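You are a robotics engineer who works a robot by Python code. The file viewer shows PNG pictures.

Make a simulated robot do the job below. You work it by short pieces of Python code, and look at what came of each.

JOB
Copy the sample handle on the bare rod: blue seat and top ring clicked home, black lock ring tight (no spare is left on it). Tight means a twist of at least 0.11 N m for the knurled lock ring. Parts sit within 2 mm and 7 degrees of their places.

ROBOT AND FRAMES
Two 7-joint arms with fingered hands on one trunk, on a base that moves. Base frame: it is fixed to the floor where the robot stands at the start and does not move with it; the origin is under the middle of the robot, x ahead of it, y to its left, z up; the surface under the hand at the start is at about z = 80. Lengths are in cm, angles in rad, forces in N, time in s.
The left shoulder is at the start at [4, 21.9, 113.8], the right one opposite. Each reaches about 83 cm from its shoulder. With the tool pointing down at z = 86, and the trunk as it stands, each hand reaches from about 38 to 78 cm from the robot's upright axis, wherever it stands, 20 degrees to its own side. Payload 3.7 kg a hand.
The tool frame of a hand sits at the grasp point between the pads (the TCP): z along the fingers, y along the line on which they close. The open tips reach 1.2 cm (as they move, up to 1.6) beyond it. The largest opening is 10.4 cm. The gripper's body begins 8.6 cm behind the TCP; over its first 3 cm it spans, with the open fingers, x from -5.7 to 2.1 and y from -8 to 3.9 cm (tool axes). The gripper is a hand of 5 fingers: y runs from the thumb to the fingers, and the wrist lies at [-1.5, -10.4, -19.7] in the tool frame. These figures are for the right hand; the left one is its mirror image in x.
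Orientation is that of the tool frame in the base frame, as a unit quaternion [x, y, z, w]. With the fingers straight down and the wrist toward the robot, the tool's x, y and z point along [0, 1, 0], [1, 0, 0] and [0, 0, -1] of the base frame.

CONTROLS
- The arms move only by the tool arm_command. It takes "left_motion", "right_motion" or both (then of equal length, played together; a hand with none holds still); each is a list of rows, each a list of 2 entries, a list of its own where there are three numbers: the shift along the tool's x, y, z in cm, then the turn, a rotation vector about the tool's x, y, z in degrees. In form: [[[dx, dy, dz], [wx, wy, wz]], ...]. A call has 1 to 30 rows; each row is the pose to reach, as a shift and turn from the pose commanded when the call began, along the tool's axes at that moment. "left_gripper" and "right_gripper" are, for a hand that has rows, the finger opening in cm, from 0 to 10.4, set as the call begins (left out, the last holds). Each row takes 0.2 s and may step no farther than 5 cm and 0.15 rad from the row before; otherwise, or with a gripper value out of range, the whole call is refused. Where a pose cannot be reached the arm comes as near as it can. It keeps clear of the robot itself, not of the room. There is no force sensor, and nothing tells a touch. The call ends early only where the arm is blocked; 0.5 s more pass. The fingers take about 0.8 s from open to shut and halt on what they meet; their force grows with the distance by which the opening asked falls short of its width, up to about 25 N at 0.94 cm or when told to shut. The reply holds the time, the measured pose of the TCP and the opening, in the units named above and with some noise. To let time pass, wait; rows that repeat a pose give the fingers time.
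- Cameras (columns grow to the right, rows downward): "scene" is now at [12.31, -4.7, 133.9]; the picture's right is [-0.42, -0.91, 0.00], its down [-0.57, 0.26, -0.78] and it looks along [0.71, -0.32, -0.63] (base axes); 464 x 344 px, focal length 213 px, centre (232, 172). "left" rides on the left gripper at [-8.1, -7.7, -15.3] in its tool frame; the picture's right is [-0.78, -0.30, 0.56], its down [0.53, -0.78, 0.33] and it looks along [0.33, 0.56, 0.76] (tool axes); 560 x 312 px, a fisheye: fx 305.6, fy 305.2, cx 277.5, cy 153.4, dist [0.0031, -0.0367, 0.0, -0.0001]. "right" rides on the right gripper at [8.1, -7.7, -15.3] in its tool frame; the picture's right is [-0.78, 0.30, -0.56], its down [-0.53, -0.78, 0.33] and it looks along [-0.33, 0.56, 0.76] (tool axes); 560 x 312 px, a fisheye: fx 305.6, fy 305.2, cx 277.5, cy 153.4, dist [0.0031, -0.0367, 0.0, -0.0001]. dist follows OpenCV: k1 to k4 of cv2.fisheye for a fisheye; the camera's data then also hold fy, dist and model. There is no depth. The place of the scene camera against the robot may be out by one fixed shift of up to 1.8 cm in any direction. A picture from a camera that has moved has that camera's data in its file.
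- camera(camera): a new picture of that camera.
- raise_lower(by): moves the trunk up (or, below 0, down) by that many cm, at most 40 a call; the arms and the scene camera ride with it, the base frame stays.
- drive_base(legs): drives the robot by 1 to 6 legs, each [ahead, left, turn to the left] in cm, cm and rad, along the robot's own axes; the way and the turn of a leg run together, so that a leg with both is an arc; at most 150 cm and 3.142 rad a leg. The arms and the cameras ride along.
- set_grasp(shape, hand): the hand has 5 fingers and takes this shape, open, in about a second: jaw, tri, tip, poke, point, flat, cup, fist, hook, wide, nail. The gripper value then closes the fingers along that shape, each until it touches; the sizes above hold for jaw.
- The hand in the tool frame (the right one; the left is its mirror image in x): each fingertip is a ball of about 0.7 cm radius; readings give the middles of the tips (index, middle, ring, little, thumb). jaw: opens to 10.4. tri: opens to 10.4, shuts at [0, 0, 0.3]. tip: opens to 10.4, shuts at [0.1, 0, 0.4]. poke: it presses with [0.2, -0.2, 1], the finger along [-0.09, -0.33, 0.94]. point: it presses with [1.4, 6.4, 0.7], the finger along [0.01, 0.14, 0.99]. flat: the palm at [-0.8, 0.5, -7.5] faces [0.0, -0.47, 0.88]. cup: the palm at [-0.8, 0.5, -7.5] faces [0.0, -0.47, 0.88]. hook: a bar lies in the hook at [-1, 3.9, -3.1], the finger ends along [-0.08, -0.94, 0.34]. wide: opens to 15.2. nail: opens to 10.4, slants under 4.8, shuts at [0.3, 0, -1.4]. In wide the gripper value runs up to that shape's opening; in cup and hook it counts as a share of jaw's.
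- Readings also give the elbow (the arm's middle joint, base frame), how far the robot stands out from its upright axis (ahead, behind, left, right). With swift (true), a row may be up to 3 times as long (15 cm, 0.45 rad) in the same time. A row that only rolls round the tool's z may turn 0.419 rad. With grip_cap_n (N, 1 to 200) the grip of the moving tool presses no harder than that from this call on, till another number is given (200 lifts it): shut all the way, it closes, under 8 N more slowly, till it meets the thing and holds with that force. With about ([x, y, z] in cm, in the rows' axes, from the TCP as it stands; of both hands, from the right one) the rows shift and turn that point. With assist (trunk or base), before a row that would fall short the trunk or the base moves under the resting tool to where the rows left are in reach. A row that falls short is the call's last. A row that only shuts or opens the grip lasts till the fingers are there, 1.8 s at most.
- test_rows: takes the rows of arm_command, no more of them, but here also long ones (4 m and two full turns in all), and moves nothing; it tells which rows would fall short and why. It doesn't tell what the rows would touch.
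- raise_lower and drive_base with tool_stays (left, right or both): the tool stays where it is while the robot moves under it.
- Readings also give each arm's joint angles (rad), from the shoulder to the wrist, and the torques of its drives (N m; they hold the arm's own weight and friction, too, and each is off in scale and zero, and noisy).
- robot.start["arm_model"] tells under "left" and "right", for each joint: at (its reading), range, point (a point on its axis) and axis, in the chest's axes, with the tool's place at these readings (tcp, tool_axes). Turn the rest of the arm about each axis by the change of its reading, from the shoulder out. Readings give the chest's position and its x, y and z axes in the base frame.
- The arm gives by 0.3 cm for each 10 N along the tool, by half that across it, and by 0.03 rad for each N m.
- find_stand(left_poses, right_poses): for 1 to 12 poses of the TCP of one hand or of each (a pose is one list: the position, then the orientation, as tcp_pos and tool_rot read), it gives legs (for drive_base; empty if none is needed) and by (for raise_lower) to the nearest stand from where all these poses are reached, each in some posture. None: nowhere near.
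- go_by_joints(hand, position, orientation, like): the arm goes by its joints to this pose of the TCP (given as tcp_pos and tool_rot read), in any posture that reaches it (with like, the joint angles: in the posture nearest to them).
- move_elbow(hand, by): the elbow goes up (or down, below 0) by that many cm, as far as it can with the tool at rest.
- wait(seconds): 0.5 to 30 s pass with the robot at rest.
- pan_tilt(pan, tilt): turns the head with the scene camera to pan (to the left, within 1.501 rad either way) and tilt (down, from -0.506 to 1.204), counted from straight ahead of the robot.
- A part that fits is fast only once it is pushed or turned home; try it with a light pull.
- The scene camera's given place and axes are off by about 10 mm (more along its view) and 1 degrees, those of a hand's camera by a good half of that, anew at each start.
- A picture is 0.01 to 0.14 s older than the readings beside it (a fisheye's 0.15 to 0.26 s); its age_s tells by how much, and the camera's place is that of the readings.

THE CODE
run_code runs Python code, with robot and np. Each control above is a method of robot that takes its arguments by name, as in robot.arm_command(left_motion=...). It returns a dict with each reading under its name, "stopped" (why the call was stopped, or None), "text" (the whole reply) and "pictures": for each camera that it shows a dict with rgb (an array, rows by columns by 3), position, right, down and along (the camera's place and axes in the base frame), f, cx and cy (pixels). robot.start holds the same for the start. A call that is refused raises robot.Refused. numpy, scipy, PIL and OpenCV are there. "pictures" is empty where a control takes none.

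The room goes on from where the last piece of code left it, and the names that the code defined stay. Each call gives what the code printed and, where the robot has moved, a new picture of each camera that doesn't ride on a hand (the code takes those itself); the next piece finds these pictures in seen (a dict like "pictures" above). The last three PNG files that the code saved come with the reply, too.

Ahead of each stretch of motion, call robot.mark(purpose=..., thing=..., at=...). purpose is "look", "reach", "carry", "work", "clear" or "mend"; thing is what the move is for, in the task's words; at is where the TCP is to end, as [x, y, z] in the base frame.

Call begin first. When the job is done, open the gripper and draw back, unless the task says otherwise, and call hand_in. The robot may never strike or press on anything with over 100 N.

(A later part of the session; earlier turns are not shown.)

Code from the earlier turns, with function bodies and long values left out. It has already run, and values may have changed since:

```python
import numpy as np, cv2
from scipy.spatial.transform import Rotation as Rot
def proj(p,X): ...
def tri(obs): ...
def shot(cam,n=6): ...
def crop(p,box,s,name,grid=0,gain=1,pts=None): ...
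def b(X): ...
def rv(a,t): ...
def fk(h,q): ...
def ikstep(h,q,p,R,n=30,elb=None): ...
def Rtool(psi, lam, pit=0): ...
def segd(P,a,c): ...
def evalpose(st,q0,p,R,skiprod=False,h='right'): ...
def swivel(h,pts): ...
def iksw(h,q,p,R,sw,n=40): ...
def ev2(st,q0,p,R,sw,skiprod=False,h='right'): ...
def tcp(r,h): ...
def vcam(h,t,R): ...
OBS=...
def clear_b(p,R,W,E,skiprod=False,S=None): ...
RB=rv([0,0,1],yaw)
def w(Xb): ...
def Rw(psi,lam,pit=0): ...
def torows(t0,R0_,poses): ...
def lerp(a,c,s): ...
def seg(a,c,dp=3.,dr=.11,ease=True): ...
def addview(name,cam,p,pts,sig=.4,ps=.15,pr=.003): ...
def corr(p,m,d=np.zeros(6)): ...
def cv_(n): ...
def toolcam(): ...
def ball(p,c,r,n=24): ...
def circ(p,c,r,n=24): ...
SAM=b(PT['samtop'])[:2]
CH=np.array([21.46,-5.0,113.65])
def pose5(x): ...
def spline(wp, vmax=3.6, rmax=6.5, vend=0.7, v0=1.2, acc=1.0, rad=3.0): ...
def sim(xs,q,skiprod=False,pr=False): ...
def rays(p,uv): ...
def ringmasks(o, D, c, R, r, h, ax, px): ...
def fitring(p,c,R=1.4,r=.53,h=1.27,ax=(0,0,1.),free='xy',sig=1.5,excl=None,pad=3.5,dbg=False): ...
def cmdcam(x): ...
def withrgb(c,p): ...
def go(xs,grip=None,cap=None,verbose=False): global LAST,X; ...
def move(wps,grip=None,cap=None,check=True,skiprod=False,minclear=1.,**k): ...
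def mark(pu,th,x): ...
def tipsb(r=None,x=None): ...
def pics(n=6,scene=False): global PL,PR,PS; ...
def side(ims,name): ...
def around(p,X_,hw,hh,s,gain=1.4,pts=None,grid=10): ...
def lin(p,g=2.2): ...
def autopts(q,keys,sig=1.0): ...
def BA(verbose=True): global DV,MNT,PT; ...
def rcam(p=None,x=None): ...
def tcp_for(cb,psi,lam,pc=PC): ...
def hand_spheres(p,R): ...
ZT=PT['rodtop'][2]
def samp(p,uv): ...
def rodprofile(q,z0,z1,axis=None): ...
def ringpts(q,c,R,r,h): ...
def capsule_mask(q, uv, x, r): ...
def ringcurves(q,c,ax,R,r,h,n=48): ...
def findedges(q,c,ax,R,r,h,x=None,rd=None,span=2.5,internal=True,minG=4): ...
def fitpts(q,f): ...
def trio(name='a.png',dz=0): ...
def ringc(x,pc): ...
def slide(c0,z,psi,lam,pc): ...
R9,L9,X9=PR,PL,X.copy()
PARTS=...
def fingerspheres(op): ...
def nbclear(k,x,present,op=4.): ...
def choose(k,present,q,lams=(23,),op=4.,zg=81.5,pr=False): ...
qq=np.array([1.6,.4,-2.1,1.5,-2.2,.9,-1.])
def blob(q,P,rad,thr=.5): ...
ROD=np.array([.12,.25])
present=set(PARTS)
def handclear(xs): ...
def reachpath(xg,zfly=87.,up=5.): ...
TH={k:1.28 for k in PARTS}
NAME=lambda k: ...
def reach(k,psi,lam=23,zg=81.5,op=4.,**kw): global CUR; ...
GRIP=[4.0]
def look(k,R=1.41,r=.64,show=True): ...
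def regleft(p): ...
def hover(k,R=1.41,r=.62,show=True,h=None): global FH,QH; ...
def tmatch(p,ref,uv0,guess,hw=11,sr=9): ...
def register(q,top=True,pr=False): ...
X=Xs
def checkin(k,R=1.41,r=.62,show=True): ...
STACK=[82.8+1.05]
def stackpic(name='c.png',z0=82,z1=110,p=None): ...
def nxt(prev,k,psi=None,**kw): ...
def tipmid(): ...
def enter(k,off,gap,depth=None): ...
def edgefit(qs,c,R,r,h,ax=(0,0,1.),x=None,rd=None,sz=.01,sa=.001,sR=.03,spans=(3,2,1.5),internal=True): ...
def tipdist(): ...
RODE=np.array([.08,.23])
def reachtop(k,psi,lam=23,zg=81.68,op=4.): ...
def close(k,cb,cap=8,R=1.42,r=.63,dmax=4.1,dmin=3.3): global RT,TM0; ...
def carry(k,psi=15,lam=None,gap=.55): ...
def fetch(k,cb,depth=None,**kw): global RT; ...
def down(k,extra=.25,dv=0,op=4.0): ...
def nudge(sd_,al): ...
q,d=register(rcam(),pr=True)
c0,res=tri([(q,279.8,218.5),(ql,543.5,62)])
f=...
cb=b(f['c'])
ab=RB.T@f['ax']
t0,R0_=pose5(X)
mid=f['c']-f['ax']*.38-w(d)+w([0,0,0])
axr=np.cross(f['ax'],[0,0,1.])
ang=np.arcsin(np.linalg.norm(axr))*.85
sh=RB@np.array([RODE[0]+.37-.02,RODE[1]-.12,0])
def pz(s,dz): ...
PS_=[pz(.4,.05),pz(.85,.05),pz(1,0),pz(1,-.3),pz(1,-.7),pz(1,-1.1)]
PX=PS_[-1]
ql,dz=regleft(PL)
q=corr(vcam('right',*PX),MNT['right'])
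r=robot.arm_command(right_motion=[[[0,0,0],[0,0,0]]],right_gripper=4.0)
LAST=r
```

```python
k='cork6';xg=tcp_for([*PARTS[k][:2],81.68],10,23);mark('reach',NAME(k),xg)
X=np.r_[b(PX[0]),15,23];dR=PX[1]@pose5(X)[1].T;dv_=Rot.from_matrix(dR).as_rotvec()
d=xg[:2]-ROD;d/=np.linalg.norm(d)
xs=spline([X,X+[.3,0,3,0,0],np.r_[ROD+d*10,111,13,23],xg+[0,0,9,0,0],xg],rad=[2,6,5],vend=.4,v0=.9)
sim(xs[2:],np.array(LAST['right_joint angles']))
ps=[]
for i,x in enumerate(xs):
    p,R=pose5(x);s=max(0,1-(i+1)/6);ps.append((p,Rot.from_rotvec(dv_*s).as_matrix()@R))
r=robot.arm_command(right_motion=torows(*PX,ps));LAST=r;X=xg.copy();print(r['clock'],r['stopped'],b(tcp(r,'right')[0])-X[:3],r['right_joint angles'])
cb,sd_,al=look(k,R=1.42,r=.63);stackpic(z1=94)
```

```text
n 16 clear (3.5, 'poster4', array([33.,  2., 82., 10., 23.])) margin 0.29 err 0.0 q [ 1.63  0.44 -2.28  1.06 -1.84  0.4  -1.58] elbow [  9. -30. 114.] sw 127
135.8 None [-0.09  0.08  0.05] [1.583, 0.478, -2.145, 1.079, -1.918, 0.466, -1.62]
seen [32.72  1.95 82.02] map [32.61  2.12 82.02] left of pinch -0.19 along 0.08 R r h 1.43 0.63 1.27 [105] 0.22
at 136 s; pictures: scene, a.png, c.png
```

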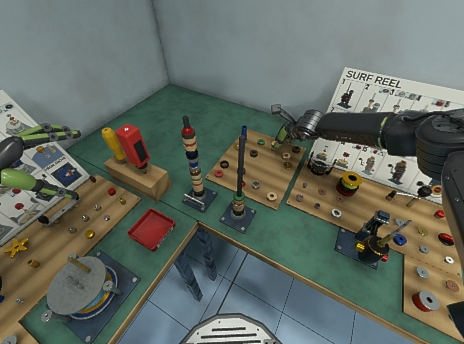

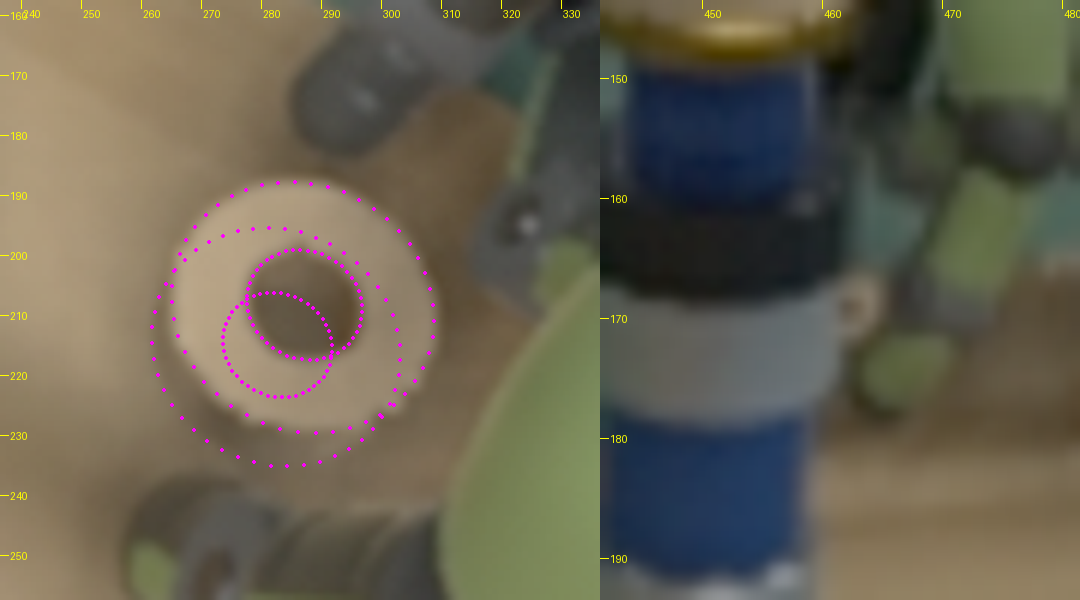

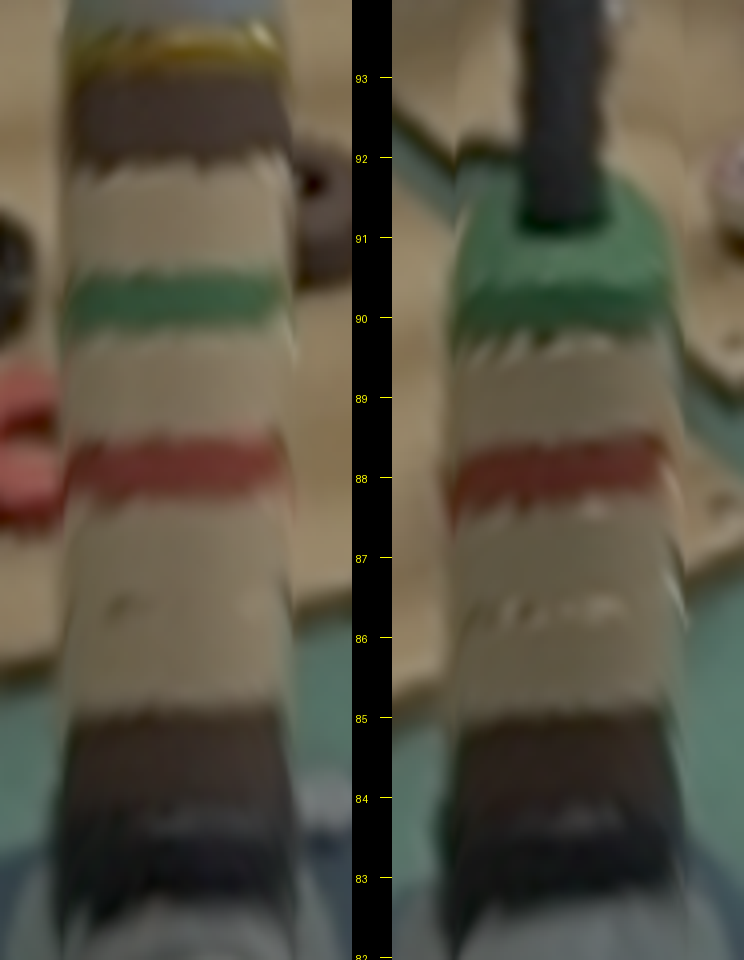

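```python
nudge(-.19,.05);fetch('cork6',cb)
```

```text
t 136.5 X [32.8   1.91 82.05 10.   23.  ] err [-0.01  0.03  0.03] [-0.08 -0.02  0.21] w 4.23 tips [-0.01, 2.66, 0.37] [0.05, -2.87, 0.28] elb [ 10. -31. 113.] q [1.583, 0.482, -2.145, 1.079, -1.916, 0.464, -1.623] stopped None
t 138.6 X [32.8   1.91 82.05 10.   23.  ] err [0.   0.04 0.05] [-0.08 -0.02  0.21] w 2.62 tips [-0.01, 1.71, 0.23] [0.09, -2.03, 0.24] elb [ 10. -31. 113.] q [1.583, 0.482, -2.145, 1.08, -1.918, 0.463, -1.621] stopped None
tipdist 3.74
top in tool [ 0.02 -0.14  0.04] [83] 0.25
carry clear 3.8
rows 18 clear (3.9, 'poster4', array([33.,  2., 83., 10., 23.]))
t 143.3 X [  0.19   0.26 110.65  15.    23.  ] err [-0.05  0.07 -0.03] [-0.01  0.24 -0.13] w 2.62 tips [-0.01, 1.71, 0.23] [0.09, -2.03, 0.24] elb [  3. -38. 134.] q [2.393, 0.592, -1.873, 2.21, -1.67, 1.192, -1.044] stopped None
tipdist 3.74
reg 7 [ 0.04  0.01 -0.1 ] [0.24 0.24 0.04] res 0.51 sc 0.98
ring top [  0.06   0.29 110.58] tilt [-0.02  0.03] gap 0.51 corr [-0.   -0.03] rodlat [ 0.04 -0.05 -0.03] R r h 1.42 0.63 1.27 [94, 30] 0.27 dzL 0.12
t 144.5 X [  0.19   0.23 109.24  15.    23.  ] err [ 0.03  0.05 -0.  ] [-0.01  0.24 -0.13] w 2.62 tips [-0.01, 1.71, 0.23] [0.09, -2.03, 0.24] elb [  3. -38. 133.] q [2.367, 0.588, -1.888, 2.234, -1.717, 1.183, -1.007] stopped None
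reg 7 [ 0.07 -0.01  0.03] [ 0.2   0.17 -0.02] res 0.25 sc 0.97
ring top [  0.12   0.24 109.24] tilt [-0.05 -0.  ] [82] 0.29
tipdist 3.74
at 144 s; pictures: scene, a.png, b.png
```

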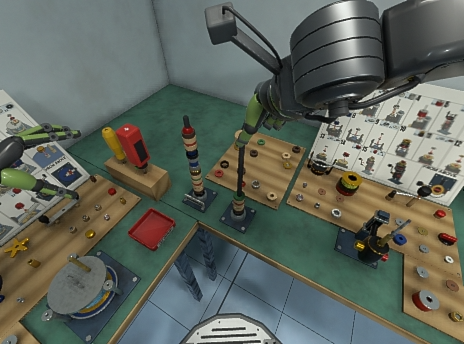

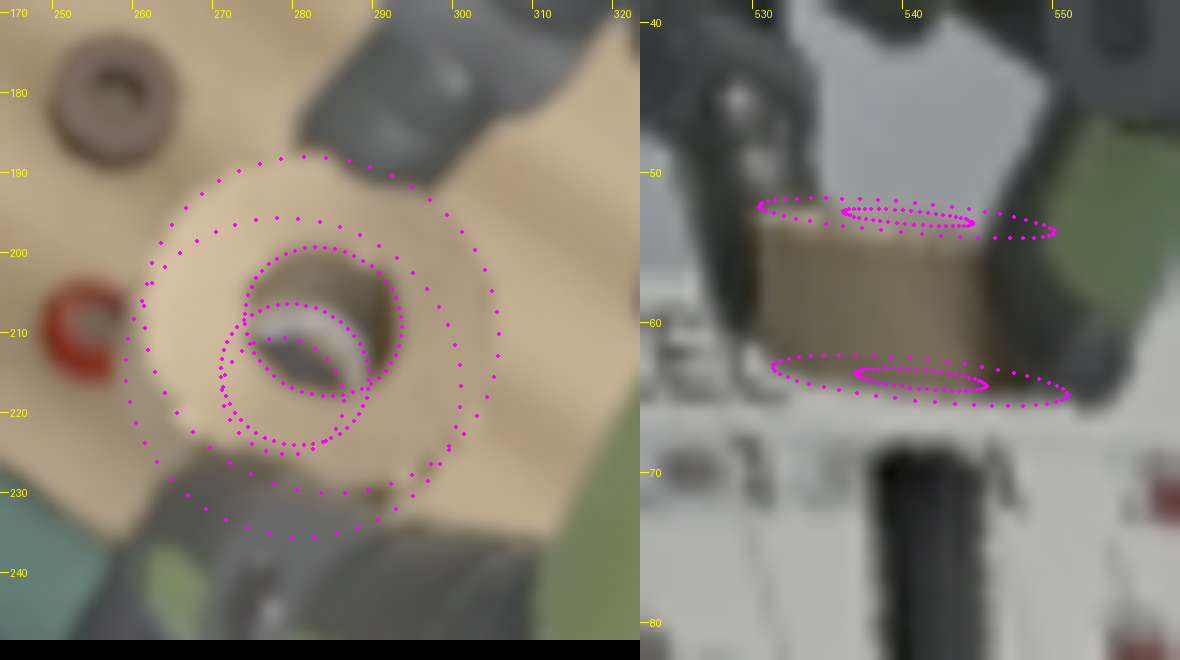

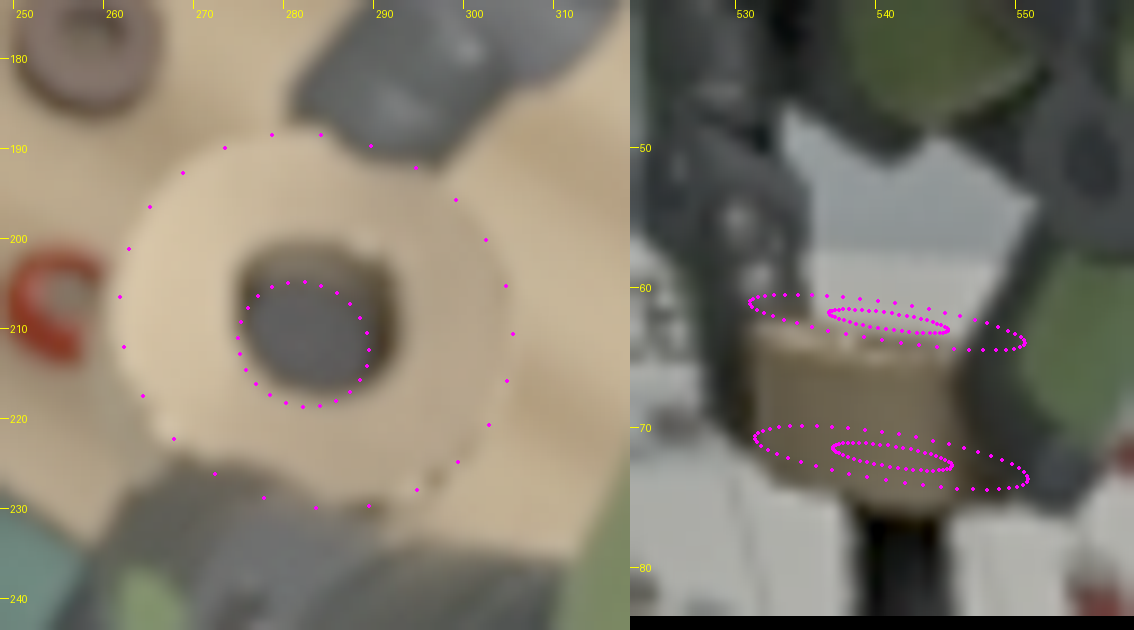

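```python
def nxt(prev,k,psi=None,zg=81.68,**kw):
    down(prev)
    if psi is None: o=choose(k,present,qq,zg=zg)[0];print(o);psi=o[1]
    reach(k,psi,zg=zg,**kw);cb,sd_,al=look(k,R=1.42,r=.63,show=False)
    assert abs(sd_)<.4 and abs(al)<.35
    if abs(sd_)>.13: nudge(sd_,al*.7)
    fetch(k,cb)
for k in present: PARTS[k][:2]+=[.08,-.08]
nxt('cork6','brown3')
```

```text
rows 11 clear (11.4, 'sample', array([  0.,   0., 100.,  15.,  23.]))
t 147.0 X [ 0.19  0.23 92.11 15.   23.  ] err [-0.02  0.03  0.1 ] [-0.08  0.39 -0.1 ] w 2.58 tips [-0.01, 1.71, 0.23] [0.05, -1.97, 0.32] elb [  8. -32. 124.] q [1.984, 0.478, -2.15, 2.337, -2.372, 1.183, -0.592] stopped None
t 148.3 X [ 0.19  0.23 92.11 15.   23.  ] err [0.03 0.02 0.11] [-0.01  0.24 -0.13] w 4.11 tips [-0.04, 2.73, 0.45] [-0.03, -2.82, 0.32] elb [  8. -32. 124.] q [1.984, 0.476, -2.15, 2.337, -2.372, 1.183, -0.592] stopped None
(np.float64(7.69), 15, 23, (1.79, 'green2'), (5.0, 'seat'), 0.48)
nb (1.79, 'green2') [[1.4, -4.1, 93.1, 15.0, 23.0], [8.9, -5.2, 91.3, 15.0, 23.0], [20.3, 3.4, 89.2, 15.0, 23.0], [24.5, 7.0, 87.1, 15.0, 23.0], [24.5, 7.0, 82.1, 15.0, 23.0]]
rows 14 clear (2.4, 'rod', array([ 1., -1., 92., 15., 23.]))
t 151.9 X [24.51  6.97 82.05 15.   23.  ] err [-0.06 -0.03  0.17] [ 0.05  0.1  -0.16] w 4.12 tips [-0.04, 2.73, 0.45] [-0.03, -2.82, 0.32] elb [  9. -29. 114.] q [1.607, 0.436, -2.129, 1.311, -2.203, 0.569, -1.306] stopped None
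seen [24.38  6.98 82.02] map [24.4   6.99 82.02] left of pinch -0.01 along -0.02 R r h 1.42 0.64 1.26 [96] 0.22
t 154.0 X [24.51  6.97 82.05 15.   23.  ] err [-0.06 -0.04  0.18] [ 0.05  0.1  -0.16] w 2.76 tips [0.06, 1.88, 0.26] [0.01, -1.86, 0.21] elb [  9. -29. 114.] q [1.607, 0.436, -2.131, 1.312, -2.203, 0.569, -1.306] stopped None
tipdist 3.74
top in tool [-0.    0.08  0.03] [84] 0.17
carry clear 2.8
rows 16 clear (5.1, 'seat', array([25.,  7., 83., 15., 23.]))
t 158.4 X [ -0.03   0.23 110.65  15.    23.  ] err [-0.05  0.05  0.04] [ 0.17  0.03 -0.02] w 2.85 tips [0.06, 1.88, 0.26] [0.01, -1.86, 0.21] elb [  3. -38. 133.] q [2.375, 0.592, -1.848, 2.217, -1.681, 1.213, -1.037] stopped None
tipdist 3.74
reg 7 [ 0.08 -0.01 -0.08] [ 0.18 -0.04  0.13] res 0.53 sc 0.98
ring top [  0.1    0.23 110.66] tilt [-0.03  0.01] gap 0.59 corr [-0.05  0.  ] rodlat [-0.07 -0.05 -0.03] R r h 1.42 0.63 1.27 [90, 30] 0.21 dzL 0.11
t 159.5 X [ -0.07   0.23 109.16  15.    23.  ] err [0.11 0.01 0.12] [ 0.17  0.03 -0.02] w 2.85 tips [0.06, 1.88, 0.26] [0.01, -1.86, 0.21] elb [  3. -38. 133.] q [2.349, 0.588, -1.868, 2.244, -1.731, 1.204, -0.997] stopped None
reg 7 [0.15 0.05 0.08] [0.1  0.05 0.18] res 0.71 sc 0.98
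ring top [  0.15   0.29 109.21] tilt [-0.02 -0.01] [89] 0.14
tipdist 3.74
at 160 s; pictures: scene, a.png, b.png
```

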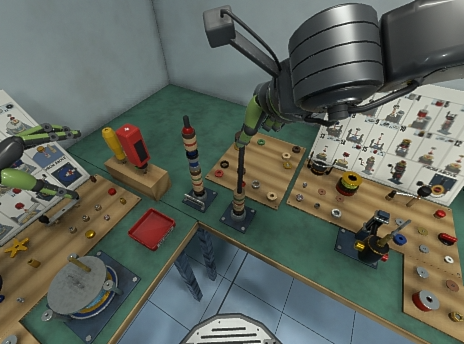

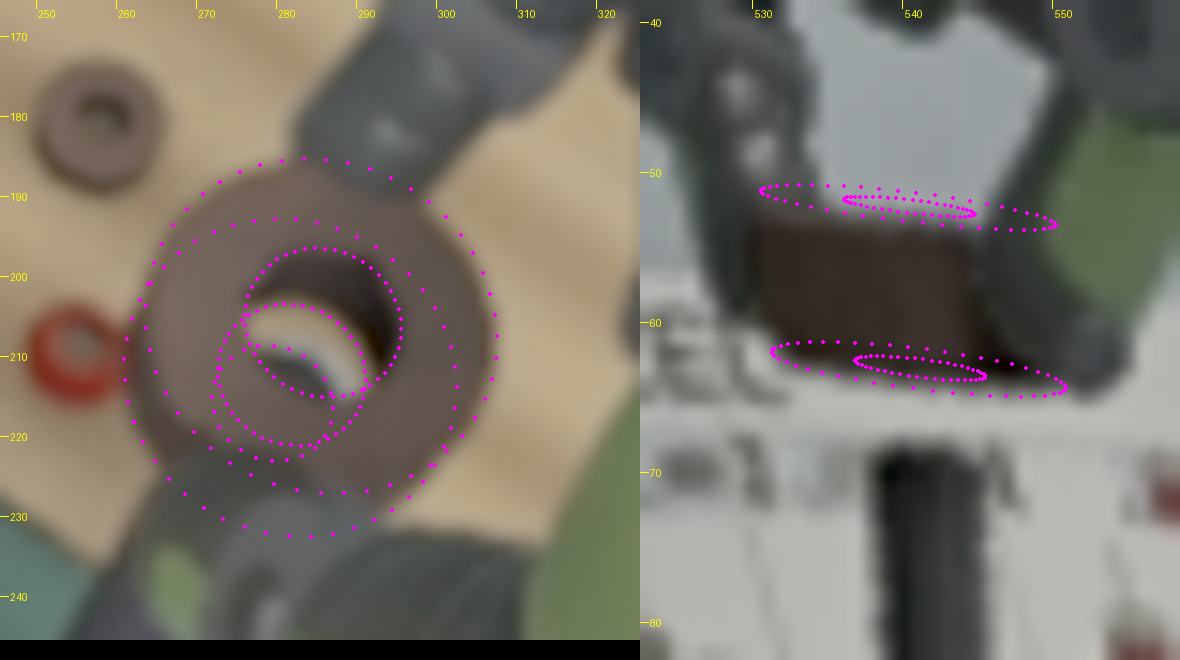

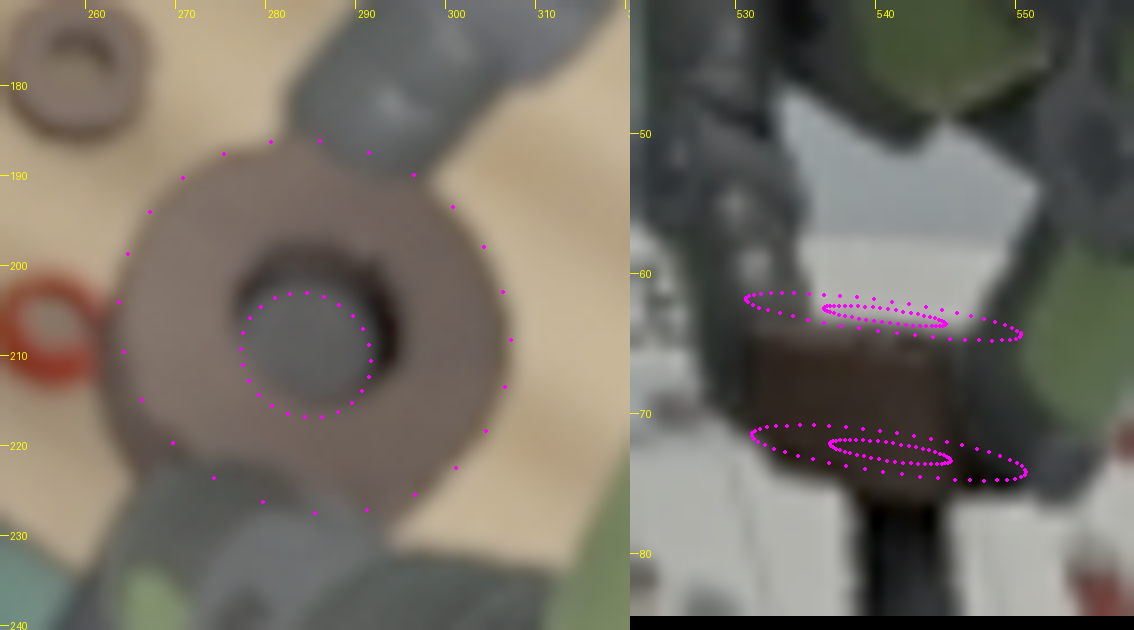

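```python
down('brown3');pics(10,True);R10,L10,X10=PR,PL,X.copy()
lq=dict(cv_('L2'));q9=rcam(R9,X9);q10=rcam()
ims=[]
for k in('gold1','gold2'):
    P=PT[k]
    ims.append([around(lq,P,12,12,14,1.5,grid=5),around(q10,P,18,18,9,1.5,grid=5),around(q9,P+[0,0,-1.0*(k=='gold1')],20,20,8,1.5,grid=5),around(cv_('L0'),P,14,14,12,1.5,grid=5)])
side(ims[0],'a.png');side(ims[1],'b.png')
side([around(q10,w([*SAM,z]),40,40,8,1.5) for z in(93.3,99)],'c.png')
```

```text
rows 10 clear (11.4, 'sample', array([ -0.,   0., 102.,  15.,  23.]))
t 161.8 X [-0.07  0.23 93.39 15.   23.  ] err [0.03 0.07 0.08] [ 0.14 -0.11  0.12] w 2.88 tips [0.06, 1.88, 0.26] [0.01, -1.86, 0.21] elb [  8. -32. 125.] q [2.012, 0.482, -2.124, 2.353, -2.33, 1.194, -0.607] stopped None
t 163.1 X [-0.07  0.23 93.39 15.   23.  ] err [0.   0.05 0.1 ] [ 0.12 -0.1   0.05] w 3.76 tips [-0.02, 2.63, 0.49] [-0.01, -2.72, 0.32] elb [  8. -32. 125.] q [2.012, 0.482, -2.124, 2.353, -2.33, 1.196, -0.606] stopped None
at 163 s; pictures: scene, a.png, b.png, c.png
```

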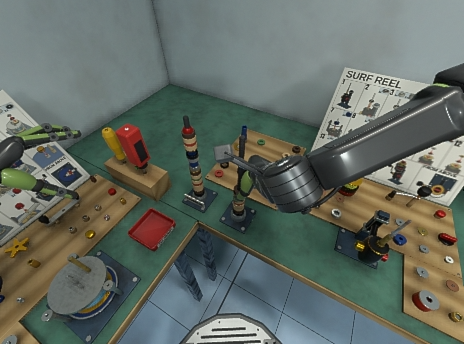

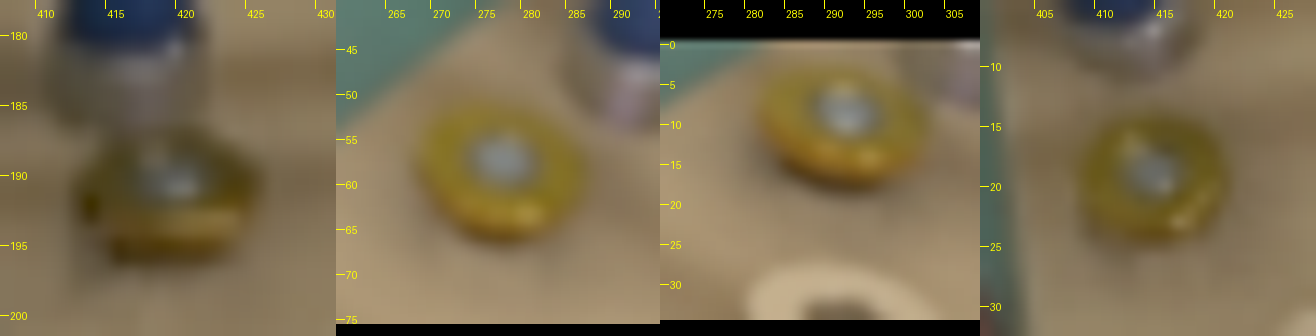

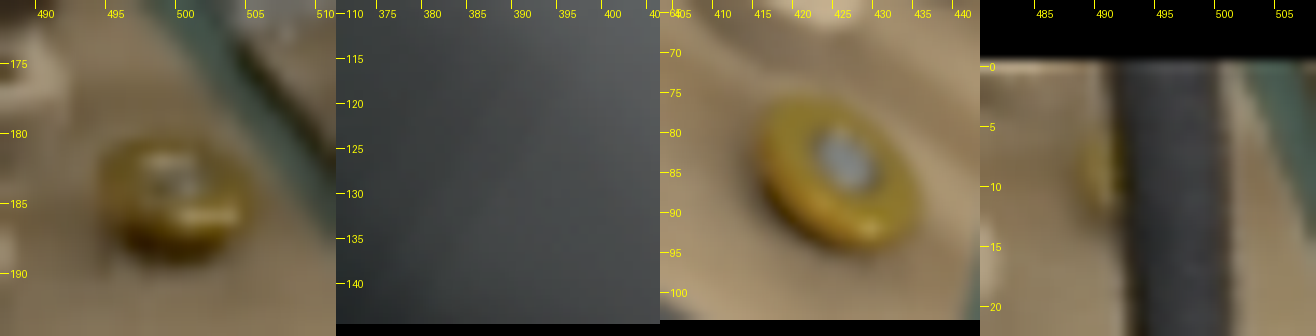

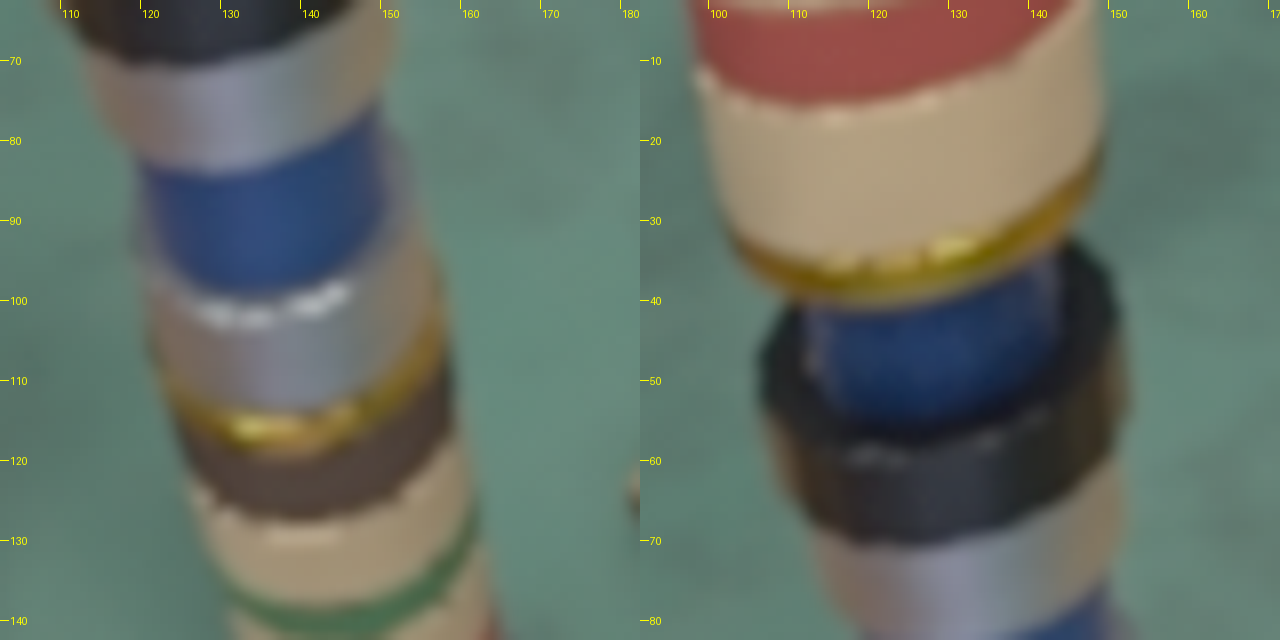

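```python
FS=np.array([(-1,2.8,-2.3,.95),(-2.8,2.8,-3,.95),(-4.6,2.5,-4,.95),(-1,3,-4.6,1.1),(-2.8,2.9,-5.2,1.1),(-4.7,2.3,-6,1.1),(-1,2.8,-7,1.3),(-2.8,2.6,-7.3,1.3),(-4.6,2,-7.8,1.2),(-4,-1.5,-9.5,1.8),(-3.5,-5,-11.5,2.2),(-3.6,-.5,-5.5,.9),(-2.5,-.3,-4.5,.9),
 (0,2.7,.4,.7),(.2,3.9,-1.6,.85),(.5,4.3,-3.7,.95),(.7,3.8,-5.6,1.1),(.9,3,-7.5,1.4),(0,-2.85,.3,.8),(0,-3.7,-1.9,1),(0,-4.8,-4.8,1.3),(.3,-5,-8,2),(8.1,-7.7,-15.6,2.3),(5,-8,-15.5,1.5),(2.5,-8.5,-15.5,2),(-1.5,-10.4,-19.7,4.8),(-1.5,-7,-15,4),(-1.8,-3,-11.5,3.2)])
def fine(x,skip=()):
    P=x[:3]+FS[:,:3]@Rtool(x[3],x[4]).T
    d={k:(segd(P,np.array(a,float),np.array(c,float))-FS[:,3]-rr).min() for k,(a,c,rr) in OBS.items() if k not in skip};k=min(d,key=d.get);return round(float(d[k]),1),k
for k in('gold2','cork5'):
  for lam in(5,14,23):
    o=[]
    for psi in(-60,-45,-30,-15,0,15,30,45,60,75):
        x=tcp_for([*PARTS[k][:2],81.68],psi,lam);p,R=pose5(x);q_,e,m=iksw('right',qq,p-CH,R,np.radians(112));o.append((psi,fine(x)[0],nbclear(k,x,present-{'gold2'})[0],round(float(m.min()),2)))
    print(k,lam,o)
qs_=[dict(cv_('L2')),cv_('L0'),cv_('R1'),cv_('R6'),cv_('R3')]
for k in('gold1','gold2'):
    f=edgefit([q for q in qs_ if not(k=='gold2' and q is qs_[1]) and not(k=='gold2' and q is qs_[3])],PT[k]-[0,0,.1],1.4,.6,.33,sz=.3,sR=.02,spans=(1.5,1.2,1));print(k,b(f['c']),f['R'],f['h'],f['n'],f['med'])
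for k,h in(('cork5',1.25),('lock',.92),('red1',.76)):
    f=edgefit([qs_[0],qs_[2],qs_[3] if k!='cork5' else qs_[4]],PT[k],1.42,1.0 if k=='lock' else .63,h,sz=.3,sR=.02,spans=(1.5,1.2,1));print(k,b(f['c']),f['R'],f['h'],f['n'],f['med'])
```

```text
gold2 5 [(-60, 0.7, 3.01, 0.39), (-45, 0.8, 2.33, 0.49), (-30, 0.3, 1.61, 0.53), (-15, -0.7, 0.89, 0.51), (0, -0.5, 0.16, 0.5), (15, -0.4, -0.25, 0.49), (30, 0.9, -0.26, 0.49), (45, 1.1, -0.05, 0.5), (60, 1.7, 0.63, -0.01), (75, 0.9, 1.44, -0.67)]
gold2 14 [(-60, 0.7, 3.0, 0.43), (-45, 0.8, 2.32, 0.52), (-30, -0.0, 1.6, 0.51), (-15, -1.1, 0.89, 0.49), (0, -0.9, 0.25, 0.48), (15, -1.2, -0.23, 0.48), (30, 0.4, -0.26, 0.49), (45, 0.4, -0.12, 0.39), (60, 1.1, 0.51, -0.37), (75, 0.2, 1.29, -0.87)]
gold2 23 [(-60, 0.6, 3.0, 0.45), (-45, 0.5, 2.32, 0.5), (-30, -0.0, 1.6, 0.48), (-15, -1.2, 0.88, 0.4), (0, -1.3, 0.24, 0.38), (15, -1.1, -0.22, 0.48), (30, -0.2, -0.29, 0.5), (45, -0.2, -0.2, -0.01), (60, 0.2, 0.39, -0.63), (75, -0.3, 0.81, -0.98)]
cork5 5 [(-60, 1.7, 1.5, 0.45), (-45, 0.9, 0.78, 0.55), (-30, 0.3, 0.32, 0.55), (-15, 0.9, 0.3, 0.54), (0, 2.1, 0.72, 0.53), (15, 2.3, 1.42, 0.53), (30, 2.6, 1.94, 0.53), (45, 2.8, 1.97, 0.39), (60, 1.7, 2.22, -0.3), (75, 1.1, 2.71, -0.87)]
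cork5 14 [(-60, 1.6, 1.6, 0.5), (-45, 0.7, 0.87, 0.55), (-30, -0.5, 0.36, 0.54), (-15, 0.1, 0.27, 0.52), (0, 1.0, 0.63, 0.52), (15, 1.0, 1.27, 0.52), (30, 1.8, 1.4, 0.53), (45, 1.7, 1.4, 0.07), (60, 1.0, 1.59, -0.59), (75, 0.9, 2.14, -1.02)]
cork5 23 [(-60, 1.4, 1.59, 0.53), (-45, 0.1, 0.96, 0.53), (-30, -0.9, 0.4, 0.52), (-15, -1.0, 0.24, 0.48), (0, -0.3, 0.54, 0.5), (15, -0.1, 1.03, 0.52), (30, 1.0, 0.82, 0.54), (45, 0.5, 0.81, -0.27), (60, 0.4, 0.95, -0.77), (75, 1.0, 1.58, -1.16)]
gold1 [24.26 13.59 82.  ] 1.4102519300701708 0.3339427429598853 [47, 80, 85, 85, 85] 0.25106922100163287
gold2 [24.42 -5.49 82.02] 1.392965773622471 0.3298220681757499 [57, 85, 82] 0.2625900864822983
cork5 [28.7  -3.45 81.94] 1.3881645541623375 1.2473013192661646 [52, 55, 89] 0.24069302756460478
lock [14.69 13.45 81.75] 1.4061291639312432 0.9129288233380809 [97, 86, 91] 0.1440534952963174
red1 [10.28 12.99 81.59] 1.4297659456492868 0.760612341343058 [79, 75, 73] 0.15982388263142092
at 163 s; pictures: none, as the robot has not moved
```

```python
qa,qb,qc=cv_('R1'),cv_('S1'),cv_('L2')
side([crop(qa,(178,138,228,195),9,None,5,1.6),crop(qb,(300,145,342,182),11,None,5,1.6),crop(qc,(505,140,545,185),10,None,5,1.8)],'a.png')
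side([crop(q9,(455,55,545,140),7,None,10,1.6),crop(cv_('S0'),(215,142,248,170),16,None,5,1.6)],'b.png')
```

```text
at 163 s; pictures: a.png, b.png
```

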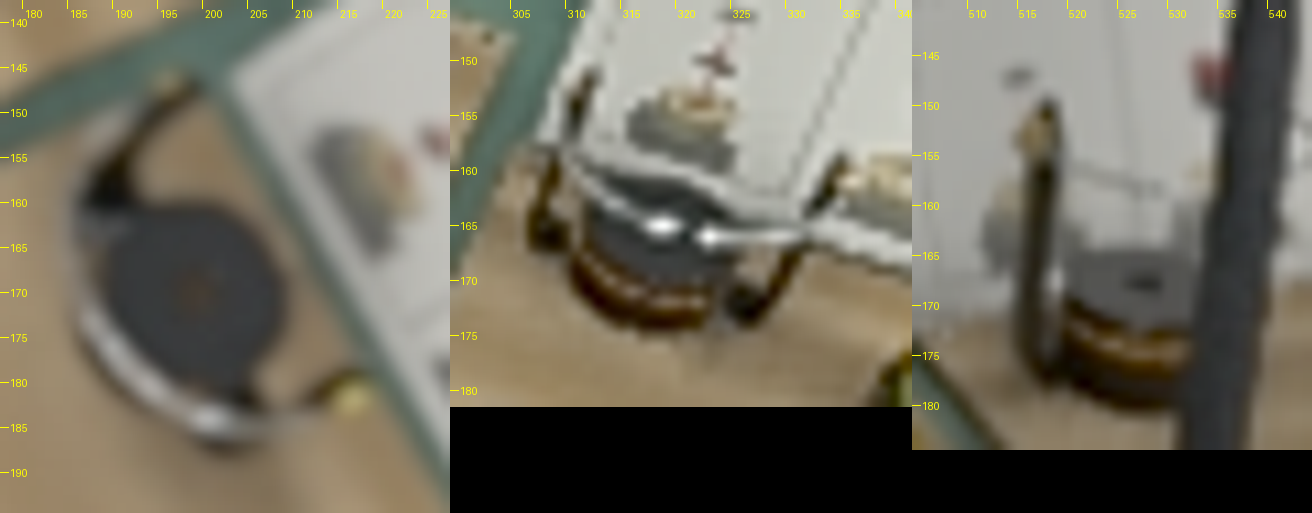

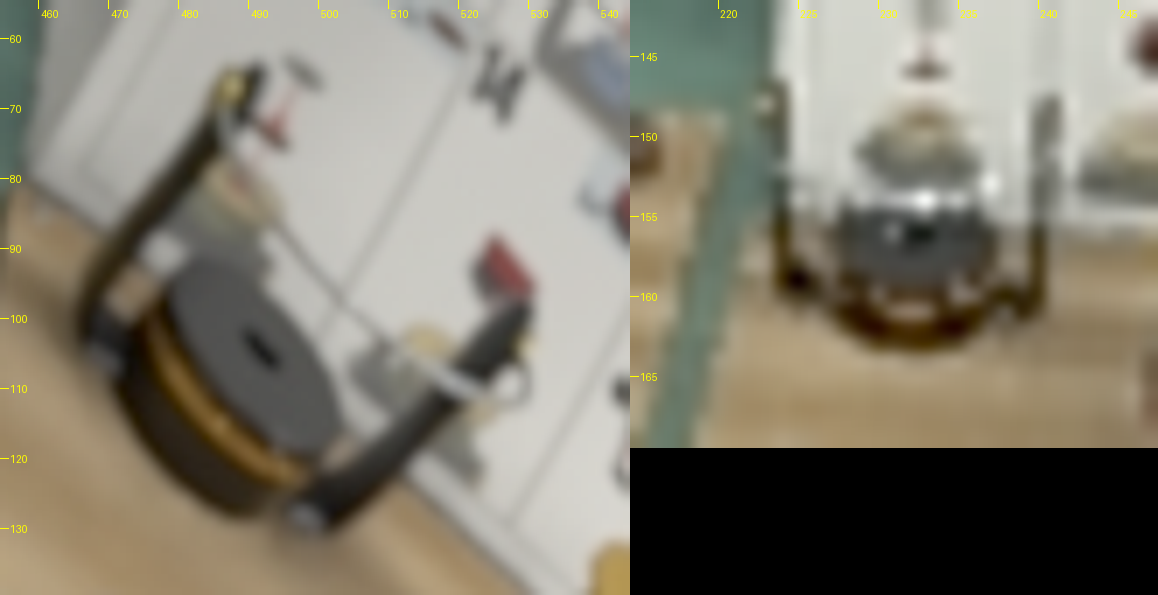

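```python
wp_=[np.array([28.2-3.8*np.sin(a),-14.7+3.9*np.cos(a),86.8]) for a in np.linspace(0,np.pi,7)]
print([np.round(proj(qa,w(p)),0).tolist() for p in wp_],[np.round(proj(qb,w(p)),0).tolist() for p in wp_])
del OBS['wire']
for i in range(6): OBS['wire%d'%i]=(tuple(wp_[i]),tuple(wp_[i+1]),.25)
OBS['bailL']=((28,-11.2,82),(28,-11,87.3),.5)
for lam in(14,20):
    print(lam,[(psi,fine(tcp_for([*PARTS['gold2'][:2],81.8],psi,lam))) for psi in(-75,-65,-55,-45,-35)])
for psi in(-75,-65,-55):
    x=tcp_for([*PARTS['gold2'][:2],81.8],psi,18);p,R=pose5(x);q_,e,m=iksw('right',qq,p-CH,R,np.radians(115));pts=fk('right',q_)[2]+CH;print(psi,q_,m.min(),clear_b(x[:3],Rtool(psi,18),b(pts[5]),b(pts[3])),b(pts[5]))
```

```text
[[196.0, 146.0], [190.0, 152.0], [187.0, 162.0], [190.0, 172.0], [198.0, 180.0], [207.0, 183.0], [216.0, 181.0]] [[310.0, 152.0], [310.0, 157.0], [313.0, 161.0], [319.0, 164.0], [326.0, 166.0], [332.0, 164.0], [335.0, 161.0]]
14 [(-75, (0.8, 'wire0')), (-65, (0.7, 'wire0')), (-55, (0.7, 'bailL')), (-45, (0.8, 'bailL')), (-35, (0.4, 'wire1'))]
20 [(-75, (1.0, 'wire1')), (-65, (0.7, 'wire0')), (-55, (0.7, 'wire0')), (-45, (0.6, 'bailL')), (-35, (0.5, 'wire1'))]
-75 [ 1.57  0.24 -2.07  1.13 -1.85  1.64 -0.24] 0.37164203384848205 (np.float64(1.7), 'wire1') [ 14.53   2.5  100.48]
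-65 [ 1.59  0.3  -2.08  1.26 -1.94  1.57 -0.31] 0.4375881299610773 (np.float64(1.3), 'wire0') [ 13.29   0.66 100.47]
-55 [ 1.61  0.37 -2.09  1.38 -2.03  1.5  -0.38] 0.4729428455861777 (np.float64(0.9), 'wire0') [ 12.39  -1.38 100.47]
at 163 s; pictures: none, as the robot has not moved
```

```python
k='gold2';PARTS[k]=np.array([24.45,-5.54,82.0]);TH.update(gold1=.34,gold2=.34)
xg=tcp_for([*PARTS[k][:2],81.8],-55,20);xa=xg+[-.2,.3,2,0,0];mark('reach',NAME(k),xg)
wp=[X+[1.2,-4.3,1,0,0],np.r_[9,-7.5,94,0,22],np.r_[21,-5,92,-45,20],xa+[-.3,.4,5,0,0],xa]
xs=spline([X]+wp,rad=[3,5,4,3]);print([fine(x) for x in xs])
move(wp,grip=3.7,rad=[3,5,4,3],vend=.5,v0=.9,minclear=.3);GRIP[0]=3.7
cb,sd_,al=look(k,R=1.4,r=.6);print(fine(X))
side([crop(PR,(230,90,400,270),4,None,10,1.7),crop(PL,(480,120,545,205),8,None,10,1.7)],'b.png');stackpic(z1=96)
```

```text
[(1.7, 'rod'), (3.4, 'rod'), (4.5, 'rod'), (4.0, 'rod'), (3.6, 'rod'), (3.5, 'rod'), (3.7, 'rod'), (4.6, 'rod'), (5.6, 'rod'), (4.2, 'rod'), (3.3, 'rod'), (3.0, 'rod'), (3.4, 'rod'), (4.5, 'rod'), (3.3, 'bailL'), (2.0, 'bailL'), (1.5, 'wire0'), (1.0, 'wire0')]
rows 19 clear (1.9, 'wire0', array([ 24.,  -5.,  84., -55.,  20.]))
t 167.5 X [ 24.28  -5.34  84.17 -55.    20.  ] err [0.17 0.05 0.03] [-0.11  0.15 -0.13] w 3.79 tips [-0.02, 2.63, 0.49] [-0.01, -2.72, 0.32] elb [  9. -27. 116.] q [1.684, 0.367, -2.14, 1.442, -1.993, 1.487, -0.337] stopped None
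seen [24.37 -5.6  82.  ] map [24.45 -5.54 82.  ] left of pinch -0.11 along 0.37 R r h 1.40 0.57 0.34 [80] 0.25
(1.0, 'wire0')
at 167 s; pictures: scene, a.png, b.png, c.png
```

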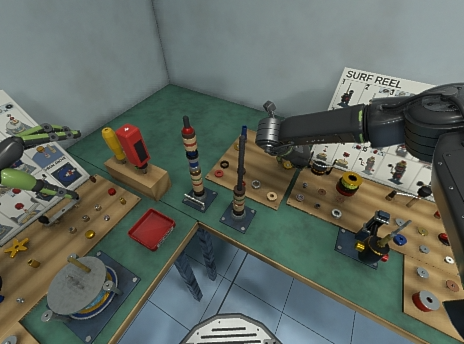

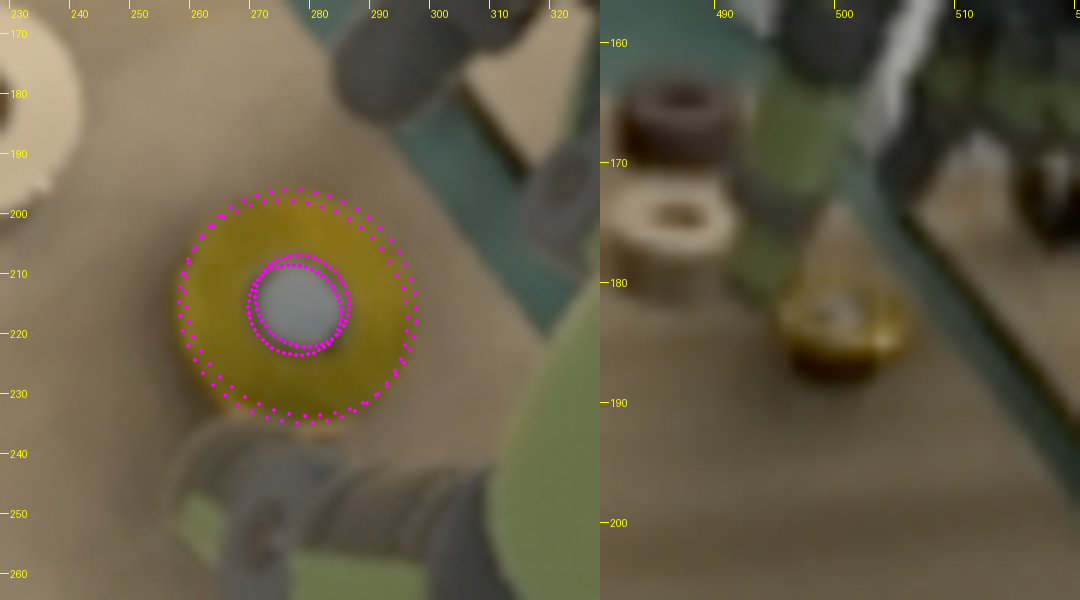

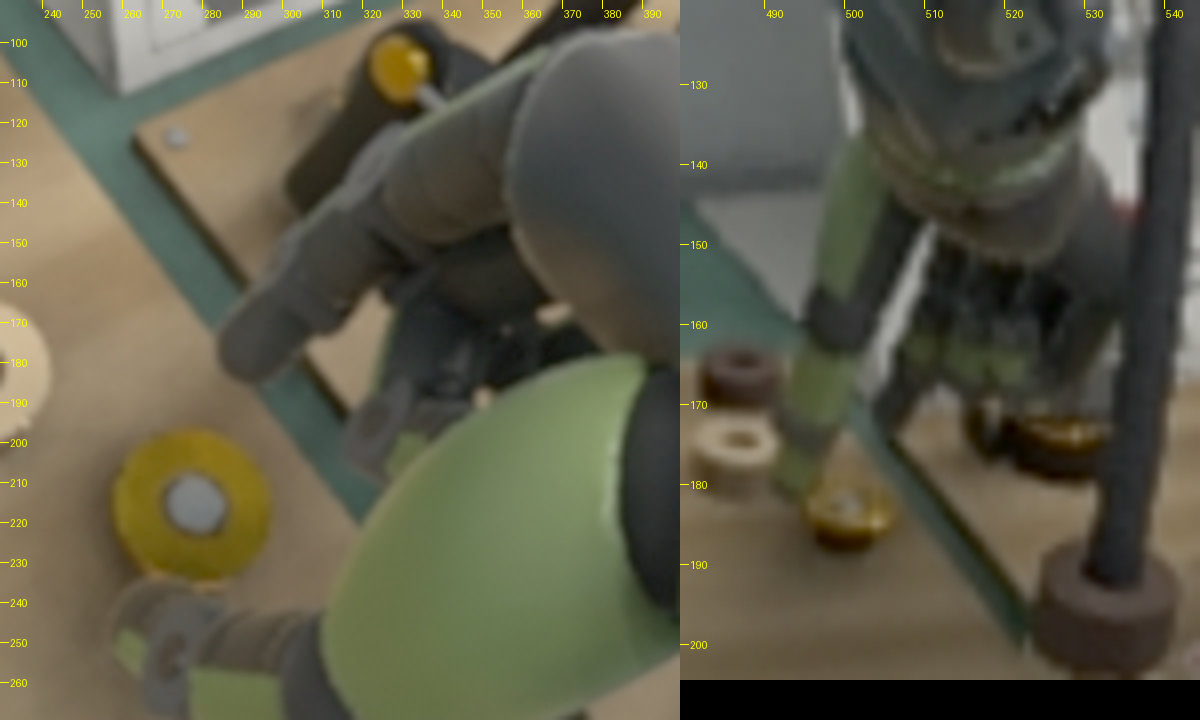

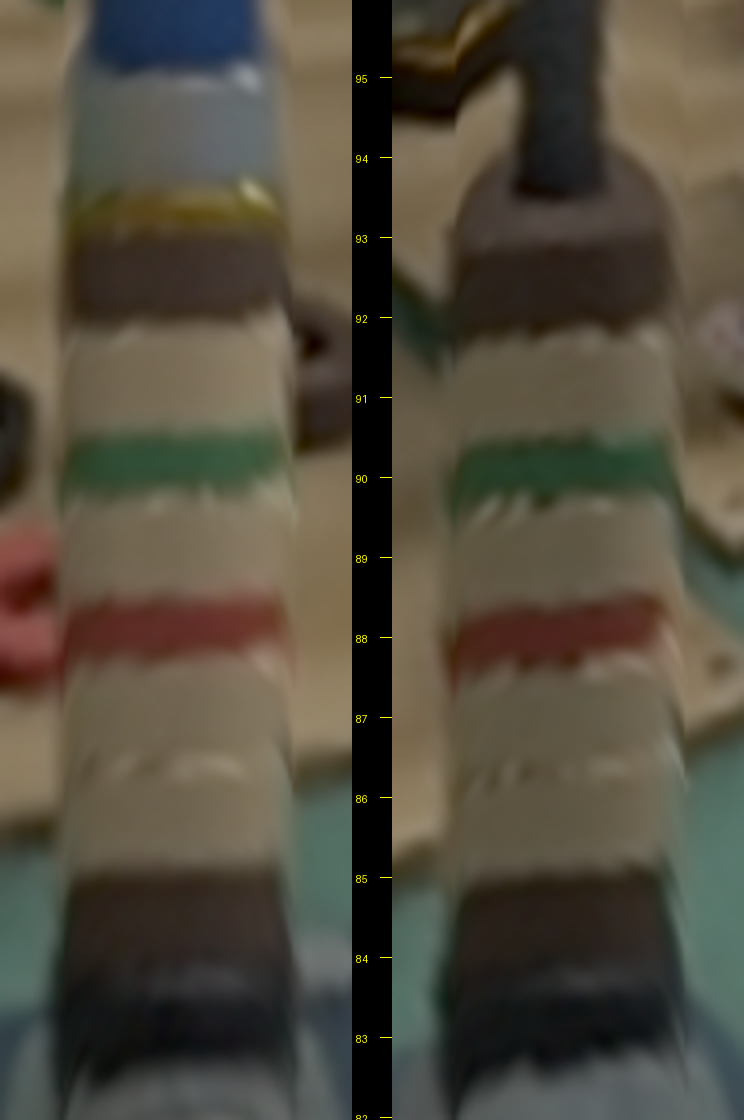

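```python
xg=tcp_for([cb[0],cb[1],81.72],-55,20);go([X*.3+xg*.7+[0,0,.7,0,0],xg+[0,0,.5,0,0],xg]);print(fine(X))
cb,sd_,al=look(k,R=1.4,r=.57,show=False);assert abs(sd_)<.15
go([X,X,X,X],grip=0,cap=6);GRIP[0]=0;print(tipdist())
cb,sd_,al=look(k,R=1.4,r=.57)
```

```text
t 168.9 X [ 24.41  -5.7   82.09 -55.    20.  ] err [0.03 0.15 0.13] [-0.13  0.14 -0.02] w 3.79 tips [-0.02, 2.63, 0.49] [-0.01, -2.72, 0.32] elb [  9. -27. 115.] q [1.648, 0.363, -2.154, 1.426, -2.019, 1.463, -0.318] stopped None
(0.7, 'wire0')
seen [24.4  -5.56 82.  ] map [24.45 -5.54 82.  ] left of pinch 0.05 along -0.02 R r h 1.42 0.54 0.34 [84] 0.31
t 170.6 X [ 24.41  -5.7   82.09 -55.    20.  ] err [0.04 0.13 0.12] [-0.13  0.14 -0.02] w 2.0 tips [-0.02, 1.75, 0.53] [0.09, -2.0, 0.32] elb [  9. -27. 115.] q [1.648, 0.363, -2.154, 1.426, -2.019, 1.463, -0.318] stopped None
3.757485861583514
seen [24.45 -5.59 82.  ] map [24.45 -5.54 82.  ] left of pinch 0.07 along 0.03 R r h 1.41 0.56 0.34 [69] 0.25
at 171 s; pictures: scene, a.png
```

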